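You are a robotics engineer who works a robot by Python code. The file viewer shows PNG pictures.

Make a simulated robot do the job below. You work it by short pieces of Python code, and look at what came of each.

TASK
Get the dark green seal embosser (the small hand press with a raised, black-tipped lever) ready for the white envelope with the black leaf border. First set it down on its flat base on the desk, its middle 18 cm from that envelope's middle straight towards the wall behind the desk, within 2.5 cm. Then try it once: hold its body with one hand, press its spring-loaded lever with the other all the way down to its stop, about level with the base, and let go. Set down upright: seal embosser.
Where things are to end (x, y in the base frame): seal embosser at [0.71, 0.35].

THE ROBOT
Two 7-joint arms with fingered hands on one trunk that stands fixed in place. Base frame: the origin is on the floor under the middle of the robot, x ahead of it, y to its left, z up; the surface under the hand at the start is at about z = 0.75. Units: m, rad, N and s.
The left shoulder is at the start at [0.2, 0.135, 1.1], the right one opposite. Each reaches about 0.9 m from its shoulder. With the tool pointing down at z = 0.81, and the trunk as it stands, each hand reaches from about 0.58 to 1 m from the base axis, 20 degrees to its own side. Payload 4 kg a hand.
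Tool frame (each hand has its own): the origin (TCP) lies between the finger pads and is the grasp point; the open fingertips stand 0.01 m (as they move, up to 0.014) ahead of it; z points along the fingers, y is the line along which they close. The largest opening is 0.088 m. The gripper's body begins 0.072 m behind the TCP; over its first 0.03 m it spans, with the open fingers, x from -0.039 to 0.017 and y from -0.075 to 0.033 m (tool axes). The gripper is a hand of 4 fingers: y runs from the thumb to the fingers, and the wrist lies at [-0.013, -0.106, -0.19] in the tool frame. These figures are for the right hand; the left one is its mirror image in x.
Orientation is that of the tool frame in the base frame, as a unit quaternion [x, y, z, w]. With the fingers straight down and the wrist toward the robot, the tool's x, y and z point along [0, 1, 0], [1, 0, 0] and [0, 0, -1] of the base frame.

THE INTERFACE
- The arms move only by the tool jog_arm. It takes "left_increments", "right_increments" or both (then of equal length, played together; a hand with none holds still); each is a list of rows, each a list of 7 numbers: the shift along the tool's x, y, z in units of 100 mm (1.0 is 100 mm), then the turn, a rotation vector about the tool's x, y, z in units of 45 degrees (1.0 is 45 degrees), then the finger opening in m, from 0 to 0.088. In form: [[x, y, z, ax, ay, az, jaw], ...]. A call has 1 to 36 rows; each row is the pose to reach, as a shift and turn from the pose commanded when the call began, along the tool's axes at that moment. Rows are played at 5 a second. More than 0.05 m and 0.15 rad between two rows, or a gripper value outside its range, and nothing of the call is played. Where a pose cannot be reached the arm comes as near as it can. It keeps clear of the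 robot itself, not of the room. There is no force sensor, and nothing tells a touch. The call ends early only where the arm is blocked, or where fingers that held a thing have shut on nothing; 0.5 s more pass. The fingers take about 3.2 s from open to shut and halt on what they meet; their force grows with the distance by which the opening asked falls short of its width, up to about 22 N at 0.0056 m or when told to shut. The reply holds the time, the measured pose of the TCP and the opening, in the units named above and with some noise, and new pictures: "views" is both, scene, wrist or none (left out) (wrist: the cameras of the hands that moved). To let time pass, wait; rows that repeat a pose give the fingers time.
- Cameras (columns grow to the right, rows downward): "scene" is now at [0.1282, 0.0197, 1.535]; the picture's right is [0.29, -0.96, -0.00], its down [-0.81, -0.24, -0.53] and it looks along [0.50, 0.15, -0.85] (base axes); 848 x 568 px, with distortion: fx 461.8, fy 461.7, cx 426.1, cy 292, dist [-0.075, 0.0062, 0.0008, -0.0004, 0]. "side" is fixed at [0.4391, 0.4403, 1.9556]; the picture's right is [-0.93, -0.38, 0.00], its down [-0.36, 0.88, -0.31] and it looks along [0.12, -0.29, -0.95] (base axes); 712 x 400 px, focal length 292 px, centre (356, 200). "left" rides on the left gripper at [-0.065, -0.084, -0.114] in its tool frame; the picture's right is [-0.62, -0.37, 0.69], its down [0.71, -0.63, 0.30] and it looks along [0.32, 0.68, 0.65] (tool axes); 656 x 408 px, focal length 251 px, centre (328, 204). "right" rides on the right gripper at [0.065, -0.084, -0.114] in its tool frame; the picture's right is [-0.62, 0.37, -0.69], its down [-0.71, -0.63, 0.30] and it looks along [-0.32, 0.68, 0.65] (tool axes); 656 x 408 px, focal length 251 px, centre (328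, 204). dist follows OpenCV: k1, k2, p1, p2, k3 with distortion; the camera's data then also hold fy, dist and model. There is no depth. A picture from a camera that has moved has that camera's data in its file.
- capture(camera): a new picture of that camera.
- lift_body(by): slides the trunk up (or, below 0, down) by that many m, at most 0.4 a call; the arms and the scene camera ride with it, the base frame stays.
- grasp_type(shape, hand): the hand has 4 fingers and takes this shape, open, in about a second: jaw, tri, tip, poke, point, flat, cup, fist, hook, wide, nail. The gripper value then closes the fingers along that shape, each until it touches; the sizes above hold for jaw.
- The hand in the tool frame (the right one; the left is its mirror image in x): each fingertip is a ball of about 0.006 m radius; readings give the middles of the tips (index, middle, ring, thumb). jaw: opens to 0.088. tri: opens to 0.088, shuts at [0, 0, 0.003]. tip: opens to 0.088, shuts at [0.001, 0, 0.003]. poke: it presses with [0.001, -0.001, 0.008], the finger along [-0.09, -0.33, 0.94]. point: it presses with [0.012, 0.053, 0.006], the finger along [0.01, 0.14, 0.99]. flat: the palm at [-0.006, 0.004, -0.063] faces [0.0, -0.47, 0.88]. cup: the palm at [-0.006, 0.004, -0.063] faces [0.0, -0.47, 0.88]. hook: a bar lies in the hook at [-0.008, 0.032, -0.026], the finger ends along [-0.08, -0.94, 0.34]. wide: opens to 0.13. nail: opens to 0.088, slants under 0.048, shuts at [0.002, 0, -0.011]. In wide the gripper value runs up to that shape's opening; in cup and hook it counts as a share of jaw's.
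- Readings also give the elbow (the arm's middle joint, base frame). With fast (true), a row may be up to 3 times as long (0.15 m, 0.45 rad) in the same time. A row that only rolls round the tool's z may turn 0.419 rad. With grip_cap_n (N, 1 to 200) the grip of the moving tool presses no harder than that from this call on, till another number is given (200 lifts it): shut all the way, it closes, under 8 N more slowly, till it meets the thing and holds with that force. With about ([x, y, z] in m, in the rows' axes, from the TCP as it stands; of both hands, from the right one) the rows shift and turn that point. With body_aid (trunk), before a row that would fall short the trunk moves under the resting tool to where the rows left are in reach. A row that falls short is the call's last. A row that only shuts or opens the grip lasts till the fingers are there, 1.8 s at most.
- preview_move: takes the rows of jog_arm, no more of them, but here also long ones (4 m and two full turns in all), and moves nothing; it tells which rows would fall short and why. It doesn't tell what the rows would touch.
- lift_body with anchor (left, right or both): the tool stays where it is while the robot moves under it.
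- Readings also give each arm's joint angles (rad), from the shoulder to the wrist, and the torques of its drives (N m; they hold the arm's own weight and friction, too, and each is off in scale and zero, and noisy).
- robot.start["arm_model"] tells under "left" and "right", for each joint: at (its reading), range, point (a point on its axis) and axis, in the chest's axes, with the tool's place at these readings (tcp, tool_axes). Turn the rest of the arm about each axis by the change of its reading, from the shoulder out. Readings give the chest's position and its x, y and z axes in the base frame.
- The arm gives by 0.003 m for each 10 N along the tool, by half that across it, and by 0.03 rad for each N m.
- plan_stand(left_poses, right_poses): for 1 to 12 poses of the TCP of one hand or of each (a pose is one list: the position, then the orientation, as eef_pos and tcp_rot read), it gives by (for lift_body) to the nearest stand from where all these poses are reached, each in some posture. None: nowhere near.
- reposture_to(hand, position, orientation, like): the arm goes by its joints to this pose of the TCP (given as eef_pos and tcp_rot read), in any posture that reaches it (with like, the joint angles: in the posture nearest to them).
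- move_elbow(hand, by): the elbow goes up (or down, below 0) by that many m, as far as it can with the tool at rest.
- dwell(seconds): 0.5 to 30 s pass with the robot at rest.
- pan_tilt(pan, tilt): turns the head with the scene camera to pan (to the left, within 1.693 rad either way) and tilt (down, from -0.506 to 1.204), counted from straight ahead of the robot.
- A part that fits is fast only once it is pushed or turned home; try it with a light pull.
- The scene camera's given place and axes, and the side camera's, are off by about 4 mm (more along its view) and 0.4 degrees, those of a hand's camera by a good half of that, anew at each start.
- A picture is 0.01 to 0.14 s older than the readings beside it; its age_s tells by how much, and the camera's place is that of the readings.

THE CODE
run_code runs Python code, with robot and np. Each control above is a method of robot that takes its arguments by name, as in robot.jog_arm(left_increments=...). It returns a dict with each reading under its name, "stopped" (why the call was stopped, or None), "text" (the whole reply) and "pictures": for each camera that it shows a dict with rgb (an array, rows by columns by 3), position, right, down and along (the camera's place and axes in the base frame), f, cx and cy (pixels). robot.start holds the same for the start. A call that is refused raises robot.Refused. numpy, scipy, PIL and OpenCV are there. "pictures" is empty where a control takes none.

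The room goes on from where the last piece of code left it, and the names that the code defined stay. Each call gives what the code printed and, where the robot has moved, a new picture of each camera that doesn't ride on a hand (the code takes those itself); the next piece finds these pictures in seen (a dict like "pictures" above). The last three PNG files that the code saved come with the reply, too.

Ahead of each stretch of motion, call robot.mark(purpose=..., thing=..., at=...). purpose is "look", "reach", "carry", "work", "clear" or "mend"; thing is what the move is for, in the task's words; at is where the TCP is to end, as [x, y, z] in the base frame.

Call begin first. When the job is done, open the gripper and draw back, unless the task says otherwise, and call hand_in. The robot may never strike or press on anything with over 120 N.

Request:
begin()

```text
The code runs in /workdir/runs/start0.
time_s: 0.0
left_eef_pos: [0.6422, 0.1346, 1.0648]
left_tcp_rot: [0.707, 0.707, -0.001, 0.0]
left_grip_width: 0.0877
left_shape: jaw
left_fingertips: [[-0.005, 0.0499, 0.0023], [0.0091, 0.05, 0.0023], [0.0225, 0.0497, 0.0002], [-0.0003, -0.0499, 0.0003]]
left_joint angles: [0.059, 0.129, 0.026, 2.222, 0.124, 0.147, -0.15]
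left_joint torques: [-0.33, -9.31, 0.27, -4.91, 0.0, -0.59, 0.03]
left_elbow: [0.2823, 0.1397, 1.4513]
right_eef_pos: [0.5245, -0.3626, 1.0772]
right_tcp_rot: [0.707, 0.707, -0.001, -0.001]
right_grip_width: 0.0873
right_shape: jaw
right_fingertips: [[0.0049, 0.0495, 0.0019], [-0.0093, 0.0496, 0.0027], [-0.0226, 0.0502, -0.0003], [-0.0001, -0.0505, 0.0008]]
right_joint angles: [0.724, 0.073, -0.113, 2.238, 0.962, 0.586, -1.595]
right_joint torques: [0.96, -6.95, -0.14, -5.82, 0.31, 0.11, -0.03]
right_elbow: [0.2448, -0.181, 1.4602]
trunk travel left (down, up): [-0.555, 0.215]
chest position: [0.2014, 0.0003, 1.0993]
chest axes: [[1.0, -0.0002, -0.0012], [0.0002, 1.0, 0.0001], [0.0012, -0.0001, 1.0]]
head pan, tilt: [0.291, 1.016]
at 0 s; pictures: scene, side
```

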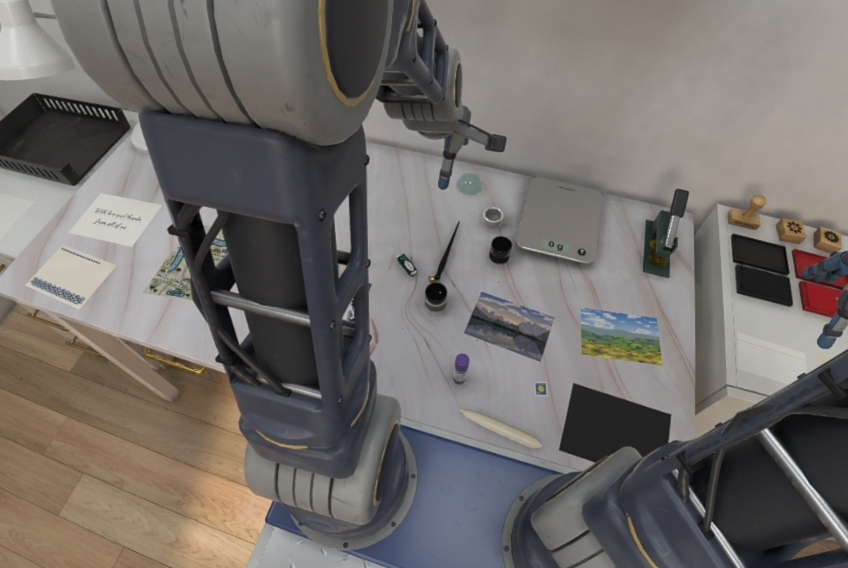

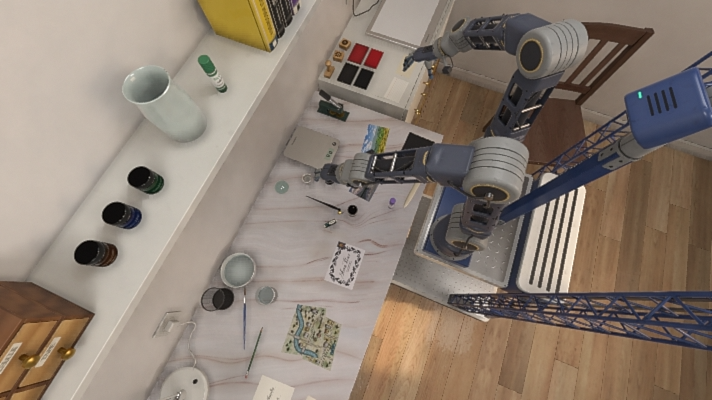

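```python
import numpy as np, cv2
from PIL import Image
print(robot.start.keys())
print(robot.start['arm_model'])
P={}
for c in ['scene','side','left','right']:
    r=robot.capture(camera=c)
    p=r['pictures'][c]; P[c]=p
    print(c,{k:v for k,v in p.items() if k!='rgb'})
def crop(p,box,s,name):
    im=Image.fromarray(p['rgb']).crop(box)
    im=im.resize((im.width*s,im.height*s),Image.BICUBIC); im.save(name)
crop(P['scene'],(610,170,730,300),8,'a.png')
crop(P['side'],(200,70,460,330),4,'b.png')
Image.fromarray(np.vstack([P['left']['rgb'],P['right']['rgb']])).save('c.png')
```

```text
dict_keys(['stopped', 'text', 'time_s', 'left_eef_pos', 'left_tcp_rot', 'left_grip_width', 'left_shape', 'left_fingertips', 'left_joint angles', 'left_joint torques', 'left_elbow', 'right_eef_pos', 'right_tcp_rot', 'right_grip_width', 'right_shape', 'right_fingertips', 'right_joint angles', 'right_joint torques', 'right_elbow', 'trunk travel left (down, up)', 'chest position', 'chest axes', 'head pan, tilt', 'pictures', 'arm_model'])
{'left': {'at': [0.05934, 0.12898, 0.02566, 2.22111, 0.12305, 0.14696, -0.15097], 'range': [[-2.16421, 2.16421], [-1.46608, 2.05949], [-2.56563, 2.56563], [0.03491, 2.56563], [-2.86234, 2.86234], [-2.00713, 2.00713], [-3.00197, 3.00197]], 'point': [[-0.0012, 0.1351, -0.1495], [-0.0013, 0.1352, 0.0005], [0.0124, 0.136, 0.1077], [0.0812, 0.1392, 0.3532], [0.18, 0.1424, 0.3078], [0.3347, 0.1471, 0.1553], [0.3769, 0.1471, 0.0994]], 'axis': [[-0.0012, 0.0001, 1.0], [-0.0592, 0.9982, -0.0002], [-0.1273, -0.0078, -0.9918], [-0.0338, 0.9994, -0.0035], [-0.7119, -0.0217, 0.7019], [-0.1197, 0.9886, -0.0909], [-0.603, 0.0003, 0.7978]], 'slides': [False, False, False, False, False, False, False], 'tcp': [0.4409, 0.1344, -0.0344], 'tool_axes': [[0.0003, 1.0, -0.0002], [1.0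, -0.0003, 0.0015], [0.0015, -0.0002, -1.0]]}, 'right': {'at': [0.72414, 0.07261, -0.11345, 2.23734, 0.96185, 0.58591, -1.59453], 'range': [[-2.16421, 2.16421], [-1.46608, 2.05949], [-2.56563, 2.56563], [0.03491, 2.56563], [-2.86234, 2.86234], [-2.00713, 2.00713], [-3.00197, 3.00197]], 'point': [[-0.0012, -0.1349, -0.1495], [-0.0013, -0.1348, 0.0005], [0.0044, -0.14, 0.1084], [0.0425, -0.1795, 0.3574], [0.1096, -0.2545, 0.316], [0.2165, -0.3747, 0.1698], [0.2587, -0.3747, 0.114]], 'axis': [[0.0012, -0.0001, -1.0], [0.6625, 0.749, 0.0007], [0.0531, -0.0479, 0.9974], [0.7429, 0.6694, -0.0074], [0.4917, -0.5531, -0.6725], [0.7975, -0.0239, 0.6028], [0.603, -0.0003, -0.7978]], 'slides': [False, False, False, False, False, False, False], 'tcp': [0.3226, -0.3621, -0.0198], 'tool_axes': [[0.0003, 1.0, -0.0001], [1.0, -0.0003, 0.0014], [0.0014, -0.0001, -1.0]]}}
scene {'position': array([0.1282, 0.0197, 1.535 ]), 'right': array([ 2.878e-01, -9.577e-01, -5.000e-04]), 'down': array([-0.8146, -0.2446, -0.5259]), 'along': array([ 0.5035,  0.1518, -0.8506]), 'f': 461.8, 'cx': 426.1, 'cy': 292.0, 'fy': 461.7, 'dist': array([-0.075 ,  0.0062,  0.0008, -0.0004,  0.    ]), 'model': 'radial', 'age_s': 0.08}
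side {'position': array([0.4391, 0.4403, 1.9556]), 'right': array([-0.9257, -0.3782,  0.    ]), 'down': array([-0.3595,  0.8801, -0.31  ]), 'along': array([ 0.1172, -0.2869, -0.9507]), 'f': 291.9, 'cx': 356.0, 'cy': 200.0, 'age_s': 0.08}
left {'position': array([0.5614, 0.0689, 1.1765]), 'right': array([-0.3692, -0.6191, -0.6931]), 'down': array([-0.6289,  0.7156, -0.3043]), 'along': array([ 0.6843,  0.3235, -0.6536]), 'f': 251.1, 'cx': 328.0, 'cy': 204.0, 'age_s': 0.082}
right {'position': array([ 0.4415, -0.2967,  1.1914]), 'right': array([ 0.3686, -0.6199,  0.6927]), 'down': array([-0.6311, -0.714 , -0.3029]), 'along': array([ 0.6824, -0.3255, -0.6544]), 'f': 251.1, 'cx': 328.0, 'cy': 204.0, 'age_s': 0.103}
at 0 s; pictures: a.png, b.png, c.png
```

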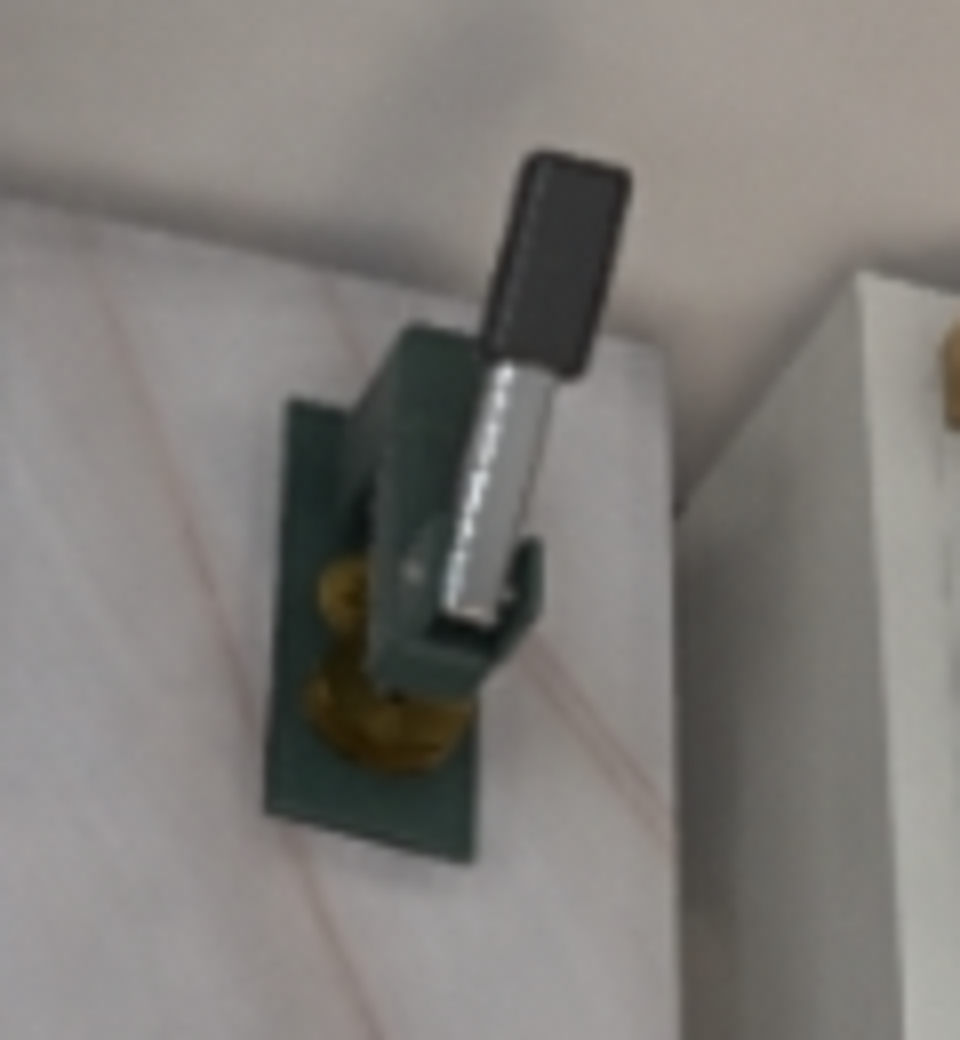

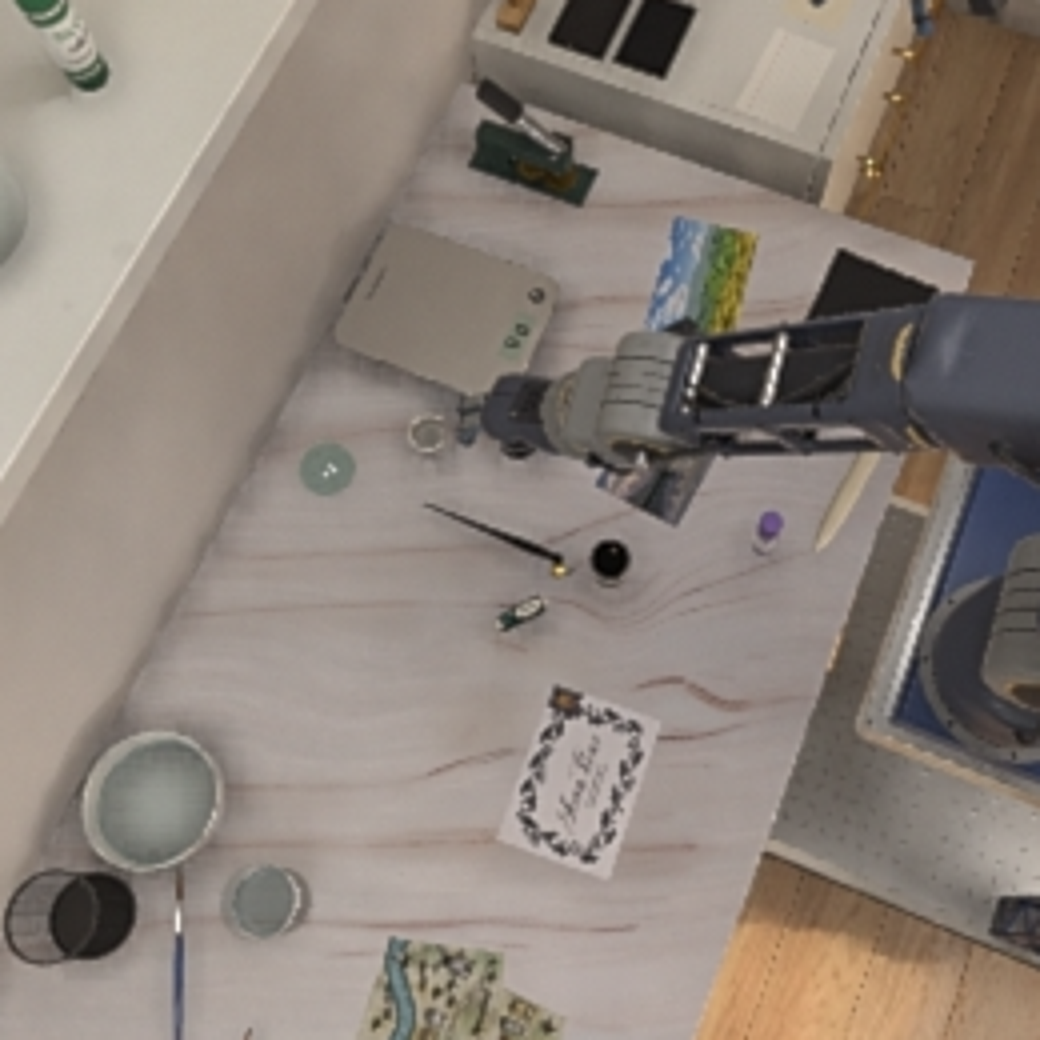

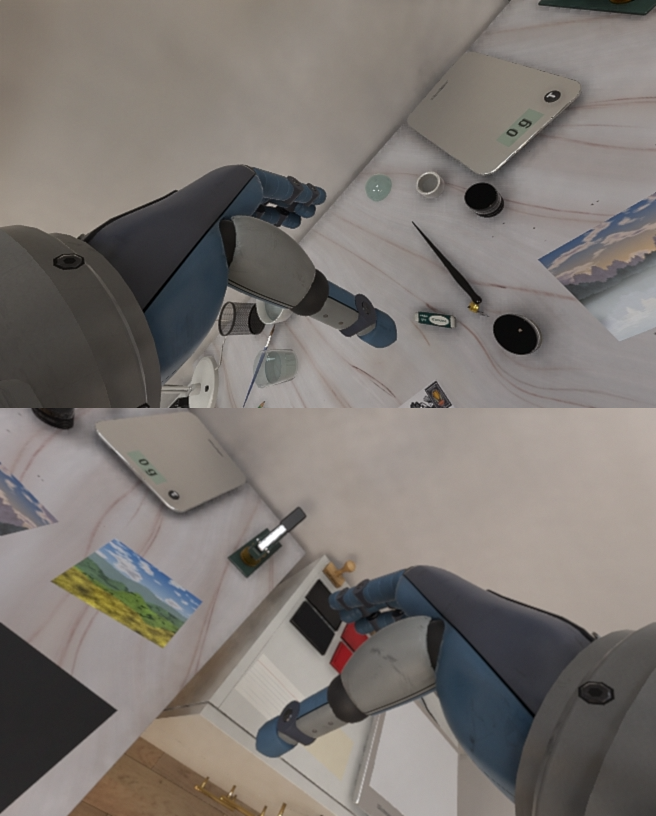

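```python
from scipy.spatial.transform import Rotation as Rot, Slerp
from scipy.optimize import least_squares
def avgcap(c,n=8):
    ims=[]
    for i in range(n):
        p=robot.capture(camera=c)['pictures'][c]; ims.append(p['rgb'].astype(float))
    p=dict(p); p['rgb']=np.mean(ims,0).clip(0,255).astype(np.uint8); return p
def Kof(p):
    return np.array([[p['f'],0,p['cx']],[0,p.get('fy',p['f']),p['cy']],[0,0,1.]]), np.array(p.get('dist',np.zeros(5)),float)
def Rof(p): return np.array([p['right'],p['down'],p['along']],float)
def ray(p,uv):
    K,d=Kof(p)
    n=cv2.undistortPoints(np.array([[uv]],float),K,d)[0,0]
    v=Rof(p).T@np.array([n[0],n[1],1]); return np.array(p['position'],float),v/np.linalg.norm(v)
def onz(p,uv,z=0.75):
    o,v=ray(p,uv); return o+v*(z-o[2])/v[2]
def proj(p,X):
    X=np.atleast_2d(np.array(X,float)); K,d=Kof(p)
    Xc=(X-p['position'])@Rof(p).T
    return cv2.projectPoints(Xc,np.zeros(3),np.zeros(3),K,d)[0][:,0]
def tri(obs):
    A=np.zeros((3,3));b=np.zeros(3);rs=[ray(p,uv) for p,uv in obs]
    for o,v in rs:
        M=np.eye(3)-np.outer(v,v);A+=M;b+=M@o
    X=np.linalg.solve(A,b)
    return X,[float(np.round(np.linalg.norm(np.cross(X-o,v)),4)) for o,v in rs]
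def crop(p,box,s,name=None,gamma=1.0,grid=10):
    a=p['rgb'][box[1]:box[3],box[0]:box[2]].astype(float)/255
    a=(a**gamma*255).astype(np.uint8)
    a=cv2.resize(a,None,fx=s,fy=s,interpolation=cv2.INTER_CUBIC)
    if grid:
        for u in range((box[0]//grid+1)*grid,box[2],grid):
            x=int((u-box[0]+.5)*s); cv2.line(a,(x,0),(x,8),(255,255,0),1); cv2.putText(a,str(u),(x-12,20),0,0.4,(255,255,0),1)
        for v in range((box[1]//grid+1)*grid,box[3],grid):
            y=int((v-box[1]+.5)*s); cv2.line(a,(0,y),(8,y),(255,255,0),1); cv2.putText(a,str(v),(10,y+4),0,0.4,(255,255,0),1)
    if name: Image.fromarray(a).save(name)
    return a
for c in ['scene','side','left','right']: P[c]=avgcap(c)
crop(P['scene'],(625,180,705,290),10,'a.png',0.6)
crop(P['side'],(305,80,365,130),16,'b.png',0.6)
crop(P['right'],(215,90,320,180),10,'c.png',0.6)
np.set_printoptions(precision=4,suppress=True)
env=[(200+556/4,70+684/4),(200+660/4,70+720/4),(200+608/4,70+878/4),(200+497/4,70+838/4)]
E=np.array([onz(P['side'],(u-.5,v-.5)) for u,v in env]);print(E,E.mean(0))
for uv in [(643,271.5),(669,277.5),(646,220)]: print(onz(P['scene'],uv))
for uv in [(610,195),(693,213),(380,143)]: print('wall',onz(P['scene'],uv))
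```

```text
[[0.5881 0.2679 0.75  ]
 [0.4743 0.2617 0.75  ]
 [0.4643 0.4256 0.75  ]
 [0.5815 0.4322 0.75  ]] [0.527  0.3468 0.75  ]
[ 0.7718 -0.2603  0.75  ]
[ 0.7727 -0.3148  0.75  ]
[ 0.9194 -0.2613  0.75  ]
wall [ 0.9724 -0.1755  0.75  ]
wall [ 0.9758 -0.3687  0.75  ]
wall [0.9833 0.3987 0.75  ]
at 0 s; pictures: a.png, b.png, c.png
```

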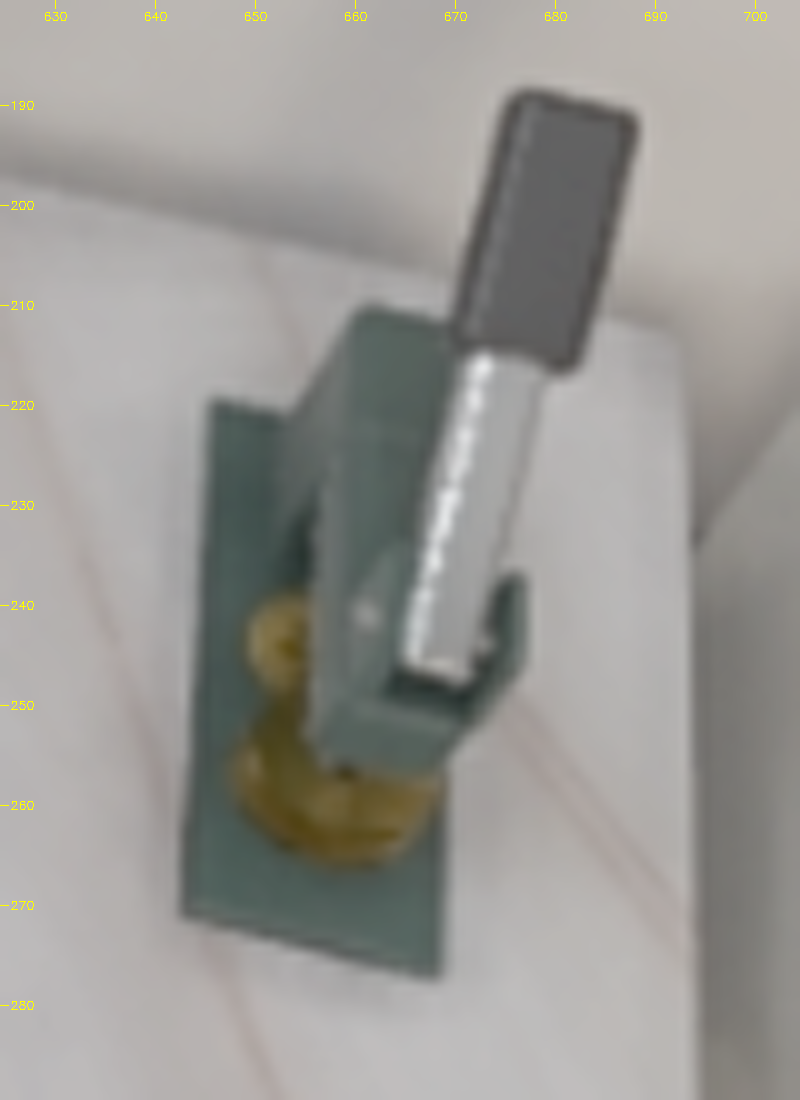

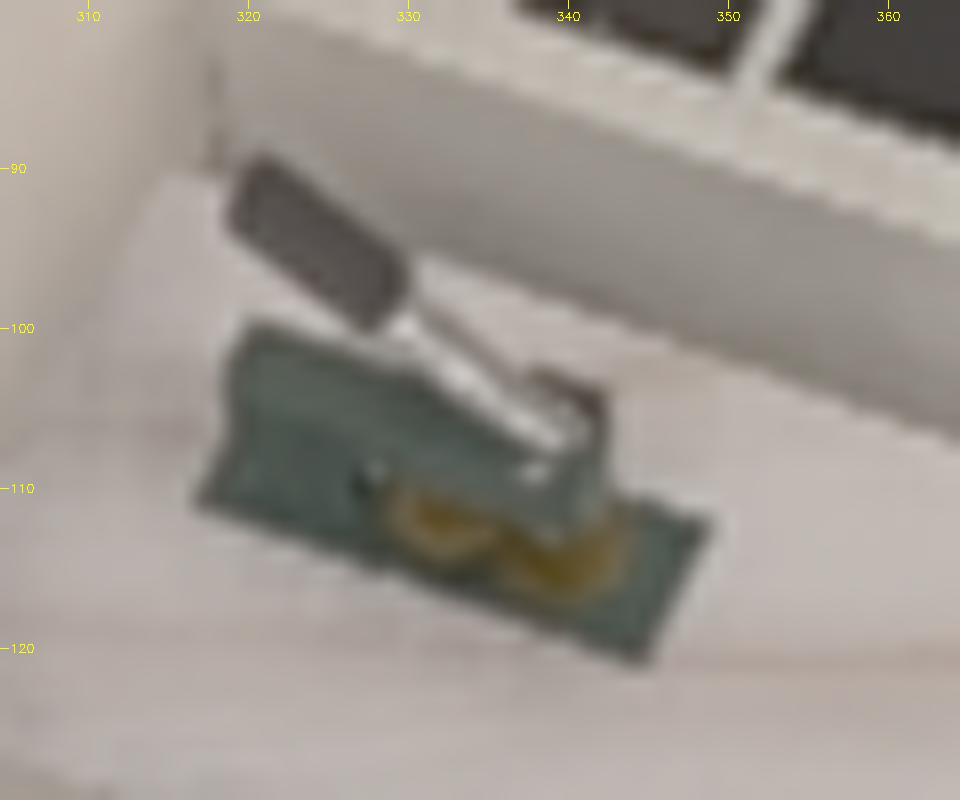

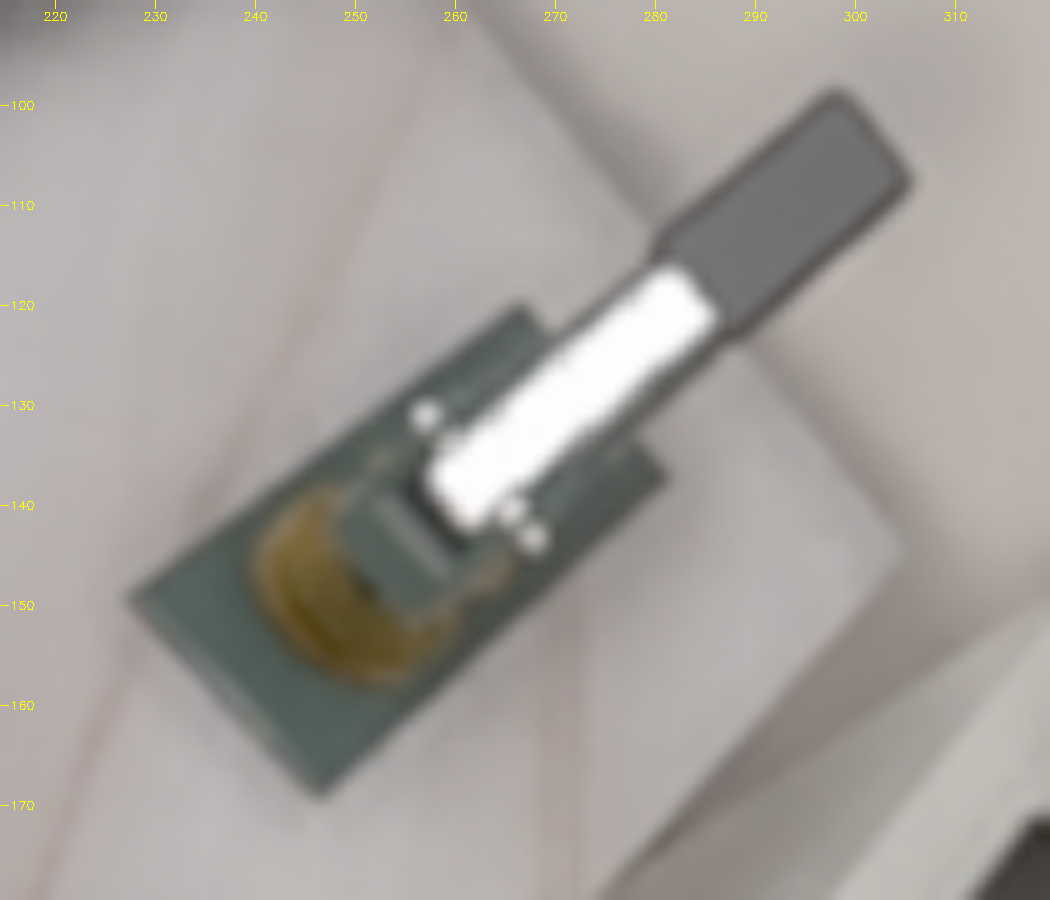

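```python
S,D,R_,L_=P['scene'],P['side'],P['right'],P['left']
def s_(x,y): return (S,(625+x/10-.5,180+y/10-.5))
def d_(x,y): return (D,(305+x/16-.5,80+y/16-.5))
def r_(x,y): return (R_,(215+x/10-.5,90+y/10-.5))
pts={
'base near left':[s_(180,915),d_(648,668),r_(124,600)],
'base near right':[s_(441,980),d_(714,525),r_(318,802)],
'base far left':[s_(212,398),d_(192,503),r_(522,302)],
'tip left':[s_(512,88),d_(225,212),r_(838,84)],
'tip right':[s_(640,115),d_(262,153),r_(915,182)],
'grip start left':[s_(450,345),d_(372,332),r_(652,245)],
'grip start right':[s_(578,374),d_(413,268),r_(738,342)],
'pin left':[s_(366,614),d_(535,470),r_(426,414)],
'col far left top':[s_(360,305),d_(230,365)],
'lever near end':[s_(437,668),d_(578,435),r_(447,505)],
'arm near left bottom':[s_(318,765),d_(560,540),r_(335,535)],
'arm near right bottom':[s_(435,775),r_(418,622)],
'desk corner':[s_(678,330),d_(165,175),r_(905,550)],
}
for k,o in pts.items(): print(k,*tri(o))
print(onz(*r_(670,480),0.755),onz(*r_(522,302),0.755),onz(*r_(124,600),0.752),onz(*r_(318,802),0.752))
crop(P['left'],(520,0,656,50),7,'a.png',0.6)
crop(P['side'],(100,0,460,400),3,'b.png',0.8,grid=20)
```

```text
base near left [ 0.7786 -0.2603  0.7539] [0.007, 0.0073, 0.0035]
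base near right [ 0.7801 -0.3147  0.7518] [0.0071, 0.0071, 0.0044]
base far left [ 0.9271 -0.2609  0.7543] [0.0071, 0.0072, 0.004]
tip left [ 0.9064 -0.2751  0.8782] [0.0073, 0.008, 0.0039]
tip right [ 0.9063 -0.2992  0.8779] [0.0066, 0.0061, 0.0041]
grip start left [ 0.8652 -0.2758  0.8464] [0.008, 0.0081, 0.0045]
grip start right [ 0.8636 -0.3003  0.8478] [0.0078, 0.0066, 0.0045]
pin left [ 0.8162 -0.2722  0.8152] [0.0071, 0.0071, 0.0039]
col far left top [ 0.9233 -0.2841  0.7919] [0.0074, 0.0074]
lever near end [ 0.8095 -0.2883  0.8115] [0.007, 0.0087, 0.0047]
arm near left bottom [ 0.8123 -0.2783  0.7746] [0.0091, 0.008, 0.0055]
arm near right bottom [ 0.7972 -0.2965  0.7893] [0.0039, 0.0039]
desk corner [ 0.9874 -0.3691  0.7486] [0.0062, 0.0064, 0.0044]
[ 0.9269 -0.3101  0.755 ] [ 0.9278 -0.2571  0.755 ] [ 0.7813 -0.2567  0.752 ] [ 0.7815 -0.3105  0.752 ]
at 0 s; pictures: a.png, b.png
```

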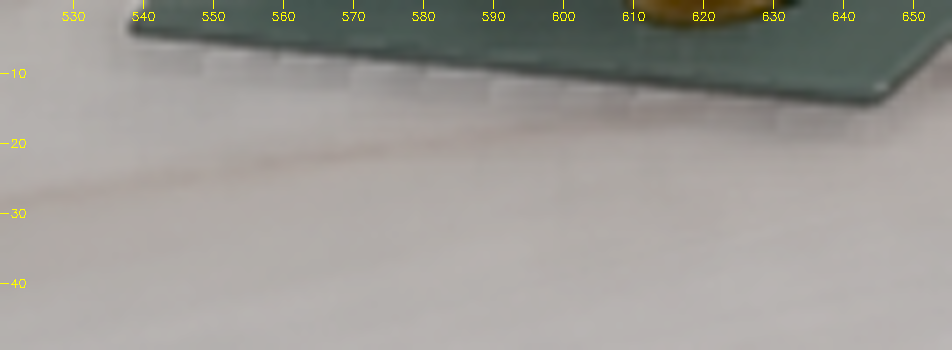

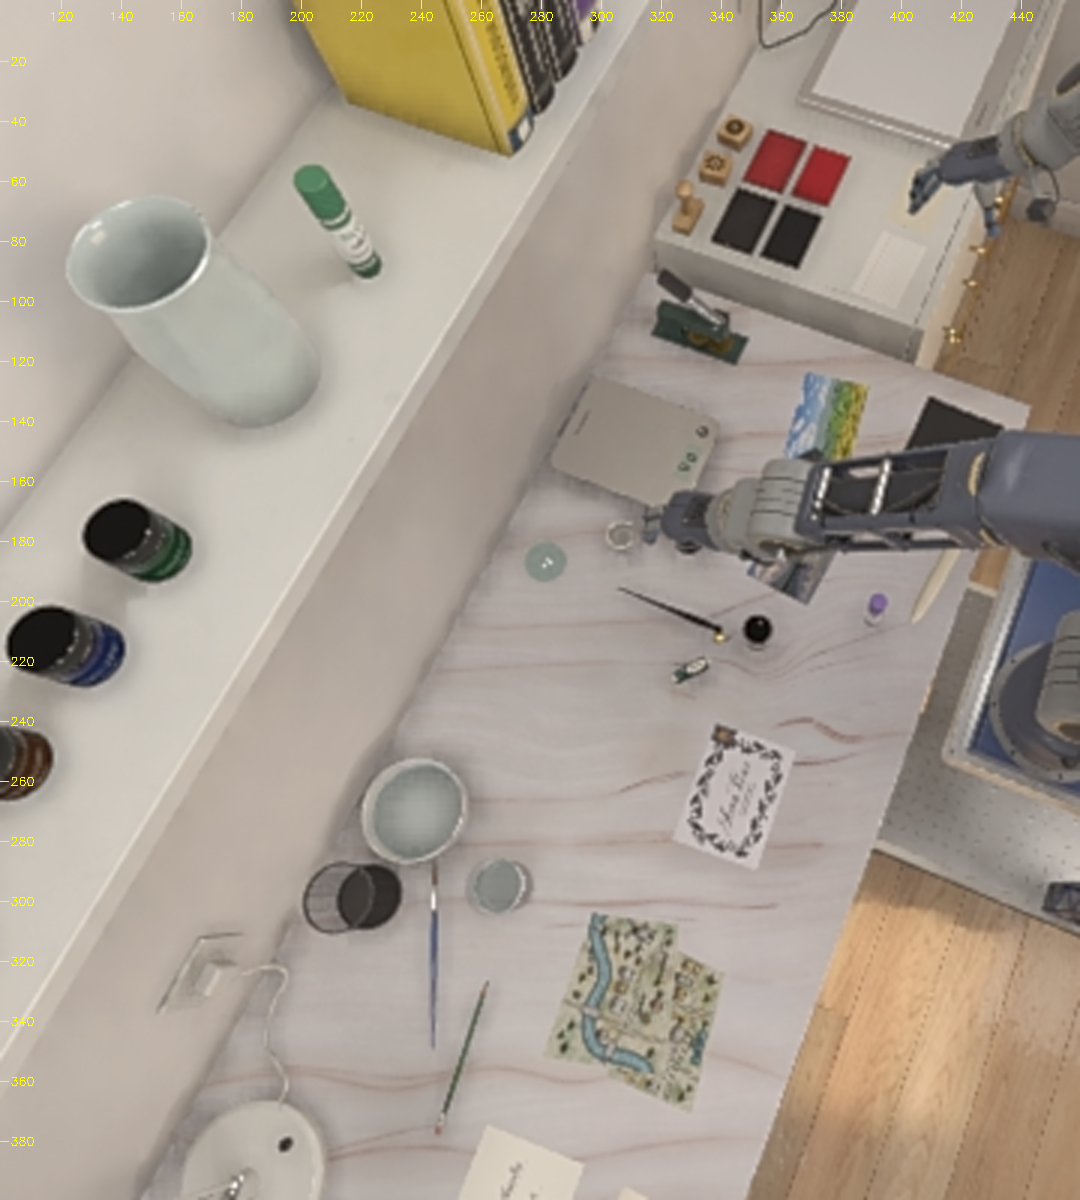

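```python
def Rtool(y,z):
    y=np.array(y,float);z=np.array(z,float);z/=np.linalg.norm(z);y=y-z*(y@z);y/=np.linalg.norm(y)
    return Rot.from_matrix(np.column_stack([np.cross(y,z),y,z]))
st=robot.start
CMD={h:(np.array(st[h+'_eef_pos'],float),Rot.from_quat(st[h+'_tcp_rot'])) for h in ['left','right']}
JAW={'left':0.088,'right':0.088}
def rows_of(h,poses):
    p0,R0=CMD[h];out=[]
    for p,R,j in poses:
        out.append([*map(float,R0.inv().apply(p-p0)/0.1),*map(float,(R0.inv()*R).as_rotvec()/(np.pi/4)),float(j)])
    return out
t=np.radians(34)
RL=Rtool([0,-1,0],[np.sin(t),0,-np.cos(t)])
RRg=Rtool([0,1,0],[np.sin(t),0,-np.cos(t)])
g=np.array([0.85,-0.286,0.787]);pl=np.array([0.707,0.348,0.787])
def pose(p,R): return [*map(float,p),*map(float,R.as_quat())]
print(robot.plan_stand(left_poses=[pose(g,RL),pose(g+[0,0,.1],RL),pose(pl,RL)])['text'])
for h,R in [('left',RL),('right',RRg)]:
    ps=[(g-0.1*R.apply([0,0,1]),R,.06),(g,R,.06),(g+[0,0,.1],R,.06),(pl+[0,0,.1],R,.06),(pl,R,.06)]
    r=robot.preview_move(**{h+'_increments':rows_of(h,ps)});print(h,r['text'],[k for k in r])
for yaw in [50,70,90]:
    R=Rtool([np.cos(np.radians(yaw)),np.sin(np.radians(yaw)),0],[0,0,-1])
    print(yaw,robot.plan_stand(right_poses=[pose([0.746,0.348,0.92],R),pose([0.77,0.348,0.82],R)])['text'])
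# surroundings
for n,uv in dict(glass=(268,294),bowl=(241,269),pot=(352,211),eraser=(329.5,222.5)).items(): print(n,onz(D,uv))
print('cabinet corner',tri([(S,(717.5,204)),(D,(317.5,80)),(R_,(326,146))]))
```

```text
by: -0.1
left every row is in reach
left fingertips at the last pose, as now bent (base frame): [[0.705, 0.299, 0.782], [0.717, 0.298, 0.789], [0.727, 0.298, 0.8], [0.708, 0.398, 0.786]] ['stopped', 'text', 'every row is in reach', 'left fingertips at the last pose, as now bent (base frame)', 'pictures']
right right hand would fall short: row 4, 5 (row 4: the arm would meet the other arm; short by 0.166 m and 0.0 rad; another posture of the arm reaches the last pose; with body_aid the robot looks for a place from which the rows are in reach)
right fingertips at the last pose, as now bent (base frame): [[0.705, 0.397, 0.785], [0.717, 0.398, 0.792], [0.727, 0.398, 0.802], [0.708, 0.298, 0.788]] ['stopped', 'text', 'right hand would fall short', 'right fingertips at the last pose, as now bent (base frame)', 'pictures']
50 by: None
70 by: None
90 by: None
glass [0.761  0.5672 0.75  ]
bowl [0.9064 0.5229 0.75  ]
pot [0.5848 0.1289 0.75  ]
eraser [0.6538 0.2118 0.75  ]
cabinet corner (array([ 0.9805, -0.4009,  0.7989]), [0.0082, 0.0023, 0.0061])
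at 0 s; pictures: scene, side
```

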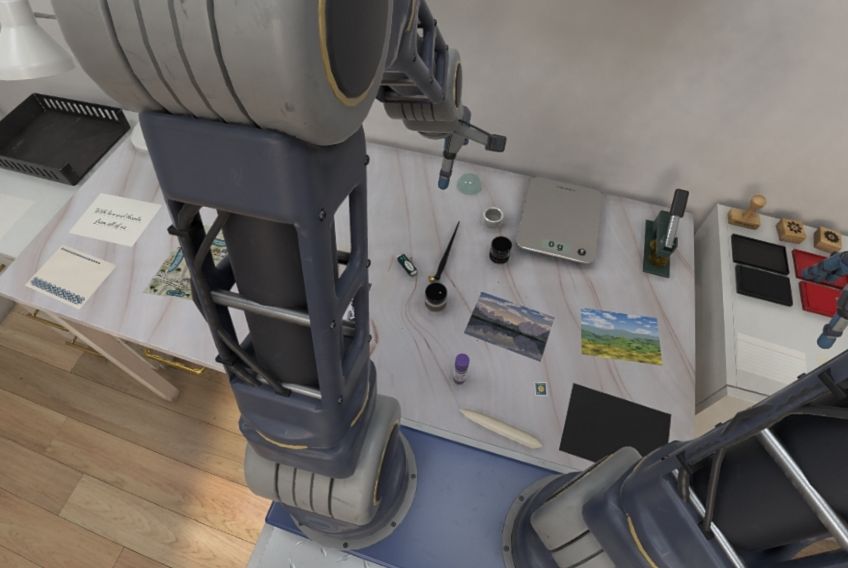

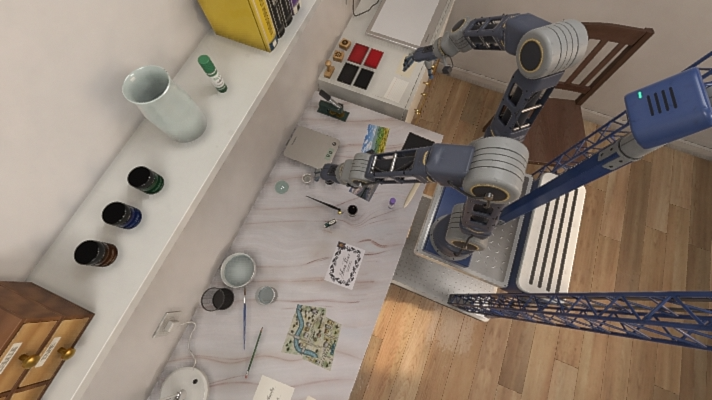

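```python
AM=robot.start['arm_model']
CH=np.array(st['chest position'],float);CA=np.array(st['chest axes'],float).T
def fk(h,q,ch=None):
    ch=CH if ch is None else ch
    m=AM[h];R=np.eye(3);T=np.zeros(3);pts=[];axs=[]
    for i in range(7):
        a=np.array(m['axis'][i]);p=np.array(m['point'][i])
        pts.append(ch+CA@(R@p+T));axs.append(CA@R@a)
        Ri=Rot.from_rotvec(a/np.linalg.norm(a)*(q[i]-m['at'][i])).as_matrix()
        T=T+R@(p-Ri@p);R=R@Ri
    return ch+CA@(R@np.array(m['tcp'])+T),Rot.from_matrix(CA@R@np.array(m['tool_axes']).T),np.array(pts),np.array(axs)
def ik(h,p,R,q0,ch=None):
    lo,hi=np.array(AM[h]['range']).T
    def f(q):
        pp,RR,_,_=fk(h,q,ch)
        return np.r_[(pp-p)*10,(RR*R.inv()).as_rotvec()*3,0.01*(q-q0)]
    s=least_squares(f,np.clip(q0,lo+1e-3,hi-1e-3),bounds=(lo,hi))
    pp,RR,pts,_=fk(h,s.x,ch)
    return s.x,np.linalg.norm(pp-p),pts
qR=np.array(st['right_joint angles']);qL=np.array(st['left_joint angles'])
for nm,p in [('grasp',g),('place',pl)]:
    q,e,pts=ik('left',p,RL,qL);print(nm,q,e,'elbow',pts[3],'wrist',pts[5],np.linalg.norm(pts[5]-pts[1]))
for yaw in [50,70,90,110]:
  for lean in [0,15,30]:
    R=Rtool([np.cos(np.radians(yaw)),np.sin(np.radians(yaw)),0],[0,0,-1])*Rot.from_euler('x',-lean,degrees=True)
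    q,e,pts=ik('right',np.array([0.77,0.348,0.826]),R,qR)
    print(yaw,lean,q.round(2),round(e,4),'elbow',pts[3].round(3),'wrist',pts[5].round(3),np.linalg.norm(pts[5]-pts[1]).round(3),'finger',R.apply([-.09,-.33,.94]).round(2),robot.plan_stand(right_poses=[pose([0.77,0.348,0.826],R)])['text'])
```

```text
grasp [-0.2816  1.5021  0.6634  0.8056 -0.392   0.196  -1.3145] 2.8032408854370958e-05 elbow [0.541  0.013  1.0955] wrist [ 0.7543 -0.1801  0.9515] 0.6547179936951069
place [ 0.4298  1.1682 -0.3393  1.5379 -1.711  -1.1768 -0.3212] 8.728093949090198e-06 elbow [0.5088 0.2905 1.2089] wrist [0.6113 0.4539 0.9515] 0.540795479153896
50 0 [-0.76  1.32 -0.27  0.85  0.81  0.44 -0.75] 0.0 elbow [0.466 0.105 1.156] wrist [0.712 0.259 1.016] 0.651 finger [-0.14 -0.31 -0.94] by: None
50 15 [-0.72  1.23 -0.15  1.14  2.11  0.29 -2.15] 0.0 elbow [0.469 0.093 1.184] wrist [0.682 0.224 0.982] 0.613 finger [ 0.02 -0.12 -0.99] by: 0.1
50 30 [-0.73  1.26 -0.19  1.28  2.72  0.64 -2.7 ] 0.0 elbow [0.467 0.098 1.176] wrist [0.66  0.197 0.937] 0.59 finger [ 0.19  0.08 -0.98] by: 0.0
70 0 [-0.64  1.4  -0.11  0.63  0.75  0.67 -1.07] 0.0 elbow [0.492 0.078 1.124] wrist [0.746 0.244 1.016] 0.67 finger [-0.03 -0.34 -0.94] by: None
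70 15 [-0.43  1.33  0.31  0.95  1.04  0.37 -1.72] 0.0 elbow [0.521 0.025 1.152] wrist [0.73  0.201 0.982] 0.639 finger [ 0.06 -0.1  -0.99] by: 0.0
70 30 [-0.33  1.37  0.41  1.08  1.74  0.49 -2.54] 0.0 elbow [ 0.536 -0.005  1.139] wrist [0.718 0.168 0.937] 0.622 finger [ 0.15  0.14 -0.98] by: 0.0
90 0 [-0.59  1.59 -0.14  0.22  0.78  1.03 -1.26] 0.0101 elbow [0.502 0.061 1.056] wrist [0.77  0.235 1.016] 0.684 finger [ 0.09 -0.33 -0.94] by: None
90 15 [-0.5   1.55  0.1   0.43  0.91  0.91 -1.59] 0.0001 elbow [0.516 0.041 1.072] wrist [0.783 0.197 0.982] 0.68 finger [ 0.09 -0.08 -0.99] by: None
90 30 [-0.38  1.56  0.33  0.57  1.09  0.88 -1.94] 0.0 elbow [0.53  0.011 1.069] wrist [0.783 0.161 0.937] 0.673 finger [ 0.09  0.18 -0.98] by: None
110 0 [-0.56  1.59 -0.01  0.22  0.69  1.18 -1.56] 0.0333 elbow [0.504 0.057 1.057] wrist [0.775 0.228 1.019] 0.684 finger [ 0.2  -0.28 -0.94] by: None
110 15 [-0.49  1.63  0.1   0.22  0.86  1.2  -1.71] 0.0311 elbow [0.513 0.037 1.04 ] wrist [0.792 0.19  0.987] 0.684 finger [ 0.11 -0.04 -0.99] by: None
110 30 [-0.43  1.7   0.26  0.22  0.96  1.24 -1.85] 0.0339 elbow [0.518 0.02  1.019] wrist [0.8   0.158 0.947] 0.684 finger [ 0.02  0.2  -0.98] by: None
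at 0 s; pictures: scene, side
```

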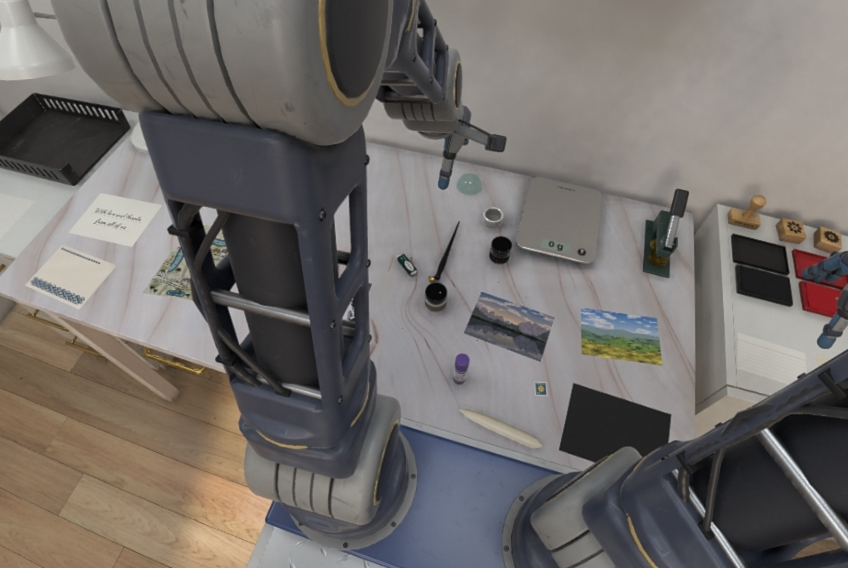

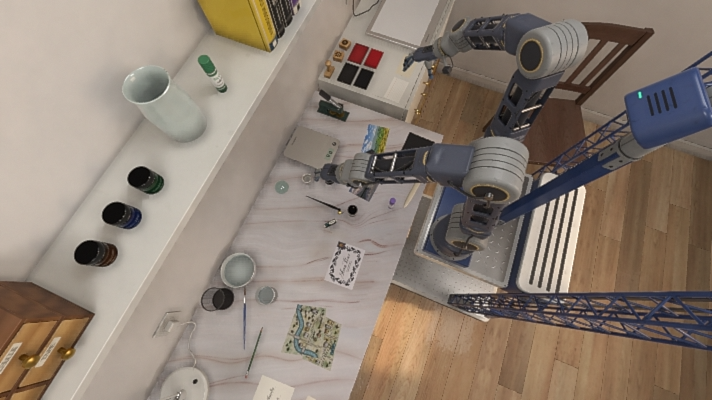

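```python
def ease(u): return u*u*(3-2*u)
def bez(c,s):
    c=[np.array(x,float) for x in c]
    while len(c)>1: c=[a*(1-s)+b*s for a,b in zip(c[:-1],c[1:])]
    return c[0]
def path(h,p1,R1=None,j1=None,via=(),n=None,vmax=0.04,wmax=0.13,rot_span=(0,1),start=None):
    p0,R0=CMD[h] if start is None else start[:2]; j0=JAW[h] if start is None else start[2]
    R1=R0 if R1 is None else R1; j1=j0 if j1 is None else j1
    ss=np.linspace(0,1,400);C=np.array([bez([p0,*via,p1],s) for s in ss])
    L=np.r_[0,np.cumsum(np.linalg.norm(np.diff(C,axis=0),axis=1))]+ss*1e-9
    rv=(R0.inv()*R1).as_rotvec()
    if n is None: n=int(max(2,np.ceil(1.5*L[-1]/vmax),np.ceil(1.5*np.linalg.norm(rv)/wmax/(rot_span[1]-rot_span[0]))))
    out=[]
    for i in range(1,n+1):
        u=i/n;e=ease(u);er=ease(np.clip((u-rot_span[0])/(rot_span[1]-rot_span[0]),0,1))
        out.append((np.array([np.interp(e*L[-1],L,C[:,k]) for k in range(3)]),R0*Rot.from_rotvec(rv*er),j0+(j1-j0)*e))
    return out
LAST=None
def show(r,hs=('left','right')):
    print('t',r.get('time_s'),'stopped',r['stopped'])
    for h in hs:
        if h+'_eef_pos' in r:
            print(h,'pos',r[h+'_eef_pos'],'err',np.array(r[h+'_eef_pos'])-CMD[h][0],'roterr',(Rot.from_quat(r[h+'_tcp_rot'])*CMD[h][1].inv()).as_rotvec(),'w',r[h+'_grip_width'])
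            print('  tips',r[h+'_fingertips'],'\n  q',r[h+'_joint angles'],'tau',r[h+'_joint torques'],'elbow',r[h+'_elbow'])
def play(left=None,right=None,**kw):
    global LAST
    a={h+'_increments':rows_of(h,ps) for h,ps in [('left',left),('right',right)] if ps}
    r=robot.jog_arm(**a,**kw);LAST=r
    for h,ps in [('left',left),('right',right)]:
        if ps: CMD[h]=ps[-1][:2];JAW[h]=ps[-1][2]
    show(r,[h for h,ps in [('left',left),('right',right)] if ps])
    if r['stopped']: print(r['text'])
    return r
def prev(left=None,right=None):
    a={h+'_increments':rows_of(h,ps) for h,ps in [('left',left),('right',right)] if ps}
    r=robot.preview_move(**a);print(r['text']);return 'every row is in reach' in r['text']
zL=RL.apply([0,0,1])
pre=g-0.10*zL
ps=path('left',pre,RL,0.07,via=[pre-0.12*zL+[0,0.03,0]])
print(len(ps))
if prev(left=ps):
    robot.mark(purpose='reach',thing='seal embosser',at=list(map(float,g)))
    r=play(left=ps)
    L1=avgcap('left');S1=avgcap('scene',4)
    crop(L1,(0,0,656,408),2,'a.png',0.7,grid=50)
    print(proj(L1,[[0.78,-0.26,0.752],[0.78,-0.314,0.752],[0.927,-0.26,0.752],[0.906,-0.287,0.878]]))
```

```text
20
every row is in reach
left fingertips at the last pose, as now bent (base frame): [[0.791, -0.335, 0.864], [0.804, -0.336, 0.871], [0.814, -0.336, 0.882], [0.795, -0.236, 0.868]]
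t 5.1 stopped None
left pos [0.795, -0.2867, 0.8686] err [ 0.0009 -0.0007 -0.0013] roterr [ 0.0019 -0.0014  0.0006] w 0.0686
  tips [[-0.0047, 0.0414, 0.0022], [0.0091, 0.0407, 0.0029], [0.0232, 0.0412, 0.0005], [-0.0001, -0.0412, 0.0022]] 
  q [-0.29, 1.154, 0.506, 1.264, -0.728, 0.03, -0.731] tau [-0.38, -20.72, 3.46, -4.25, 0.05, -0.7, 0.09] elbow [0.5223, 0.0177, 1.2173]
[[522.0315 228.1495]
 [461.6974 181.7206]
 [434.6174 328.5615]
 [312.2941 335.5102]]
at 5 s; pictures: scene, side, a.png
```

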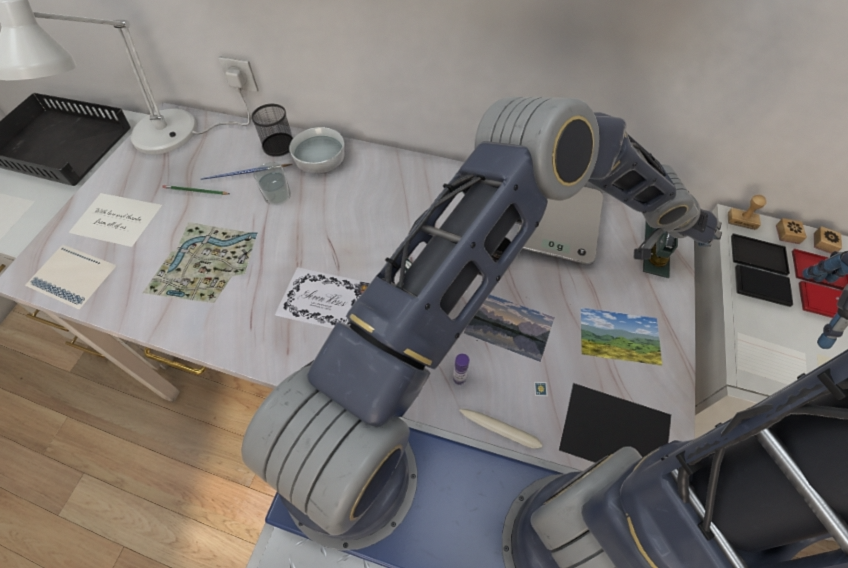

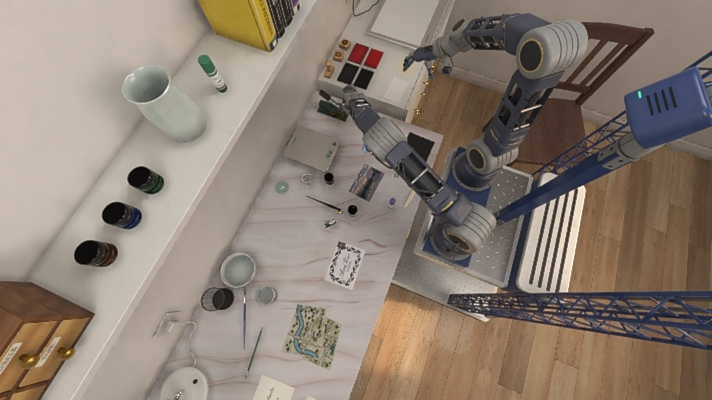

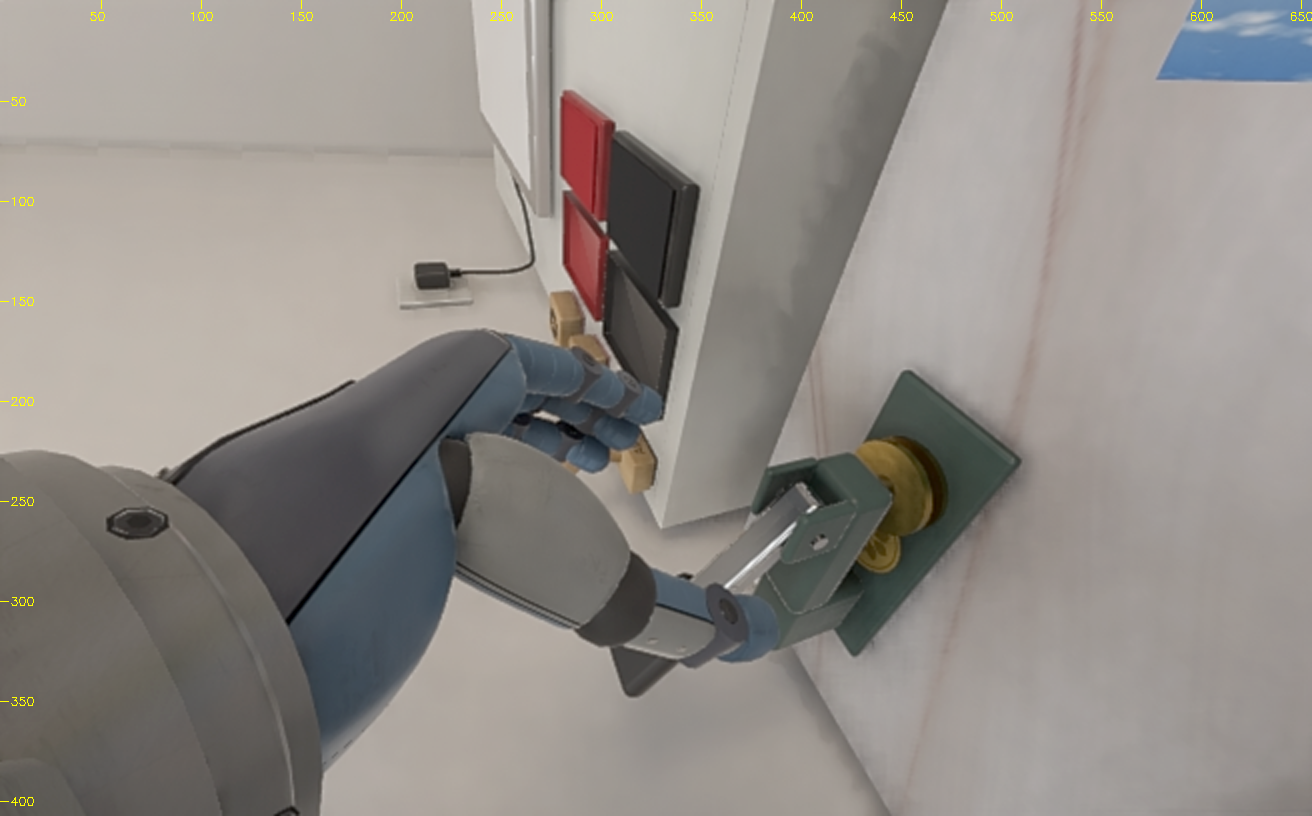

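```python
L1=avgcap('left',16)
crop(L1,(355,175,520,340),7,'a.png',0.55)
print({k:v for k,v in L1.items() if k!='rgb'})
for uv in [(510.5,230.5),(453,184),(427.5,328)]: print(onz(L1,uv,0.752))
poss=np.array([robot.capture(camera='left')['pictures']['left']['position'] for i in range(6)]);print(poss)
crop(S1,(265,255,385,335),8,'b.png',1)
```

```text
{'position': array([ 0.6788, -0.2042,  0.9269]), 'right': array([-0.1228,  0.3714, -0.9203]), 'down': array([0.7641, 0.6271, 0.1511]), 'along': array([ 0.6333, -0.6847, -0.3608]), 'f': 251.1, 'cx': 328.0, 'cy': 204.0, 'age_s': 0.097}
[ 0.7866 -0.2643  0.752 ]
[ 0.7864 -0.3199  0.752 ]
[ 0.9373 -0.2654  0.752 ]
[[ 0.6788 -0.2042  0.9269]
 [ 0.6788 -0.2042  0.9269]
 [ 0.6788 -0.2042  0.9269]
 [ 0.6788 -0.2042  0.9269]
 [ 0.6788 -0.2042  0.9269]
 [ 0.6788 -0.2042  0.9269]]
at 5 s; pictures: a.png, b.png
```

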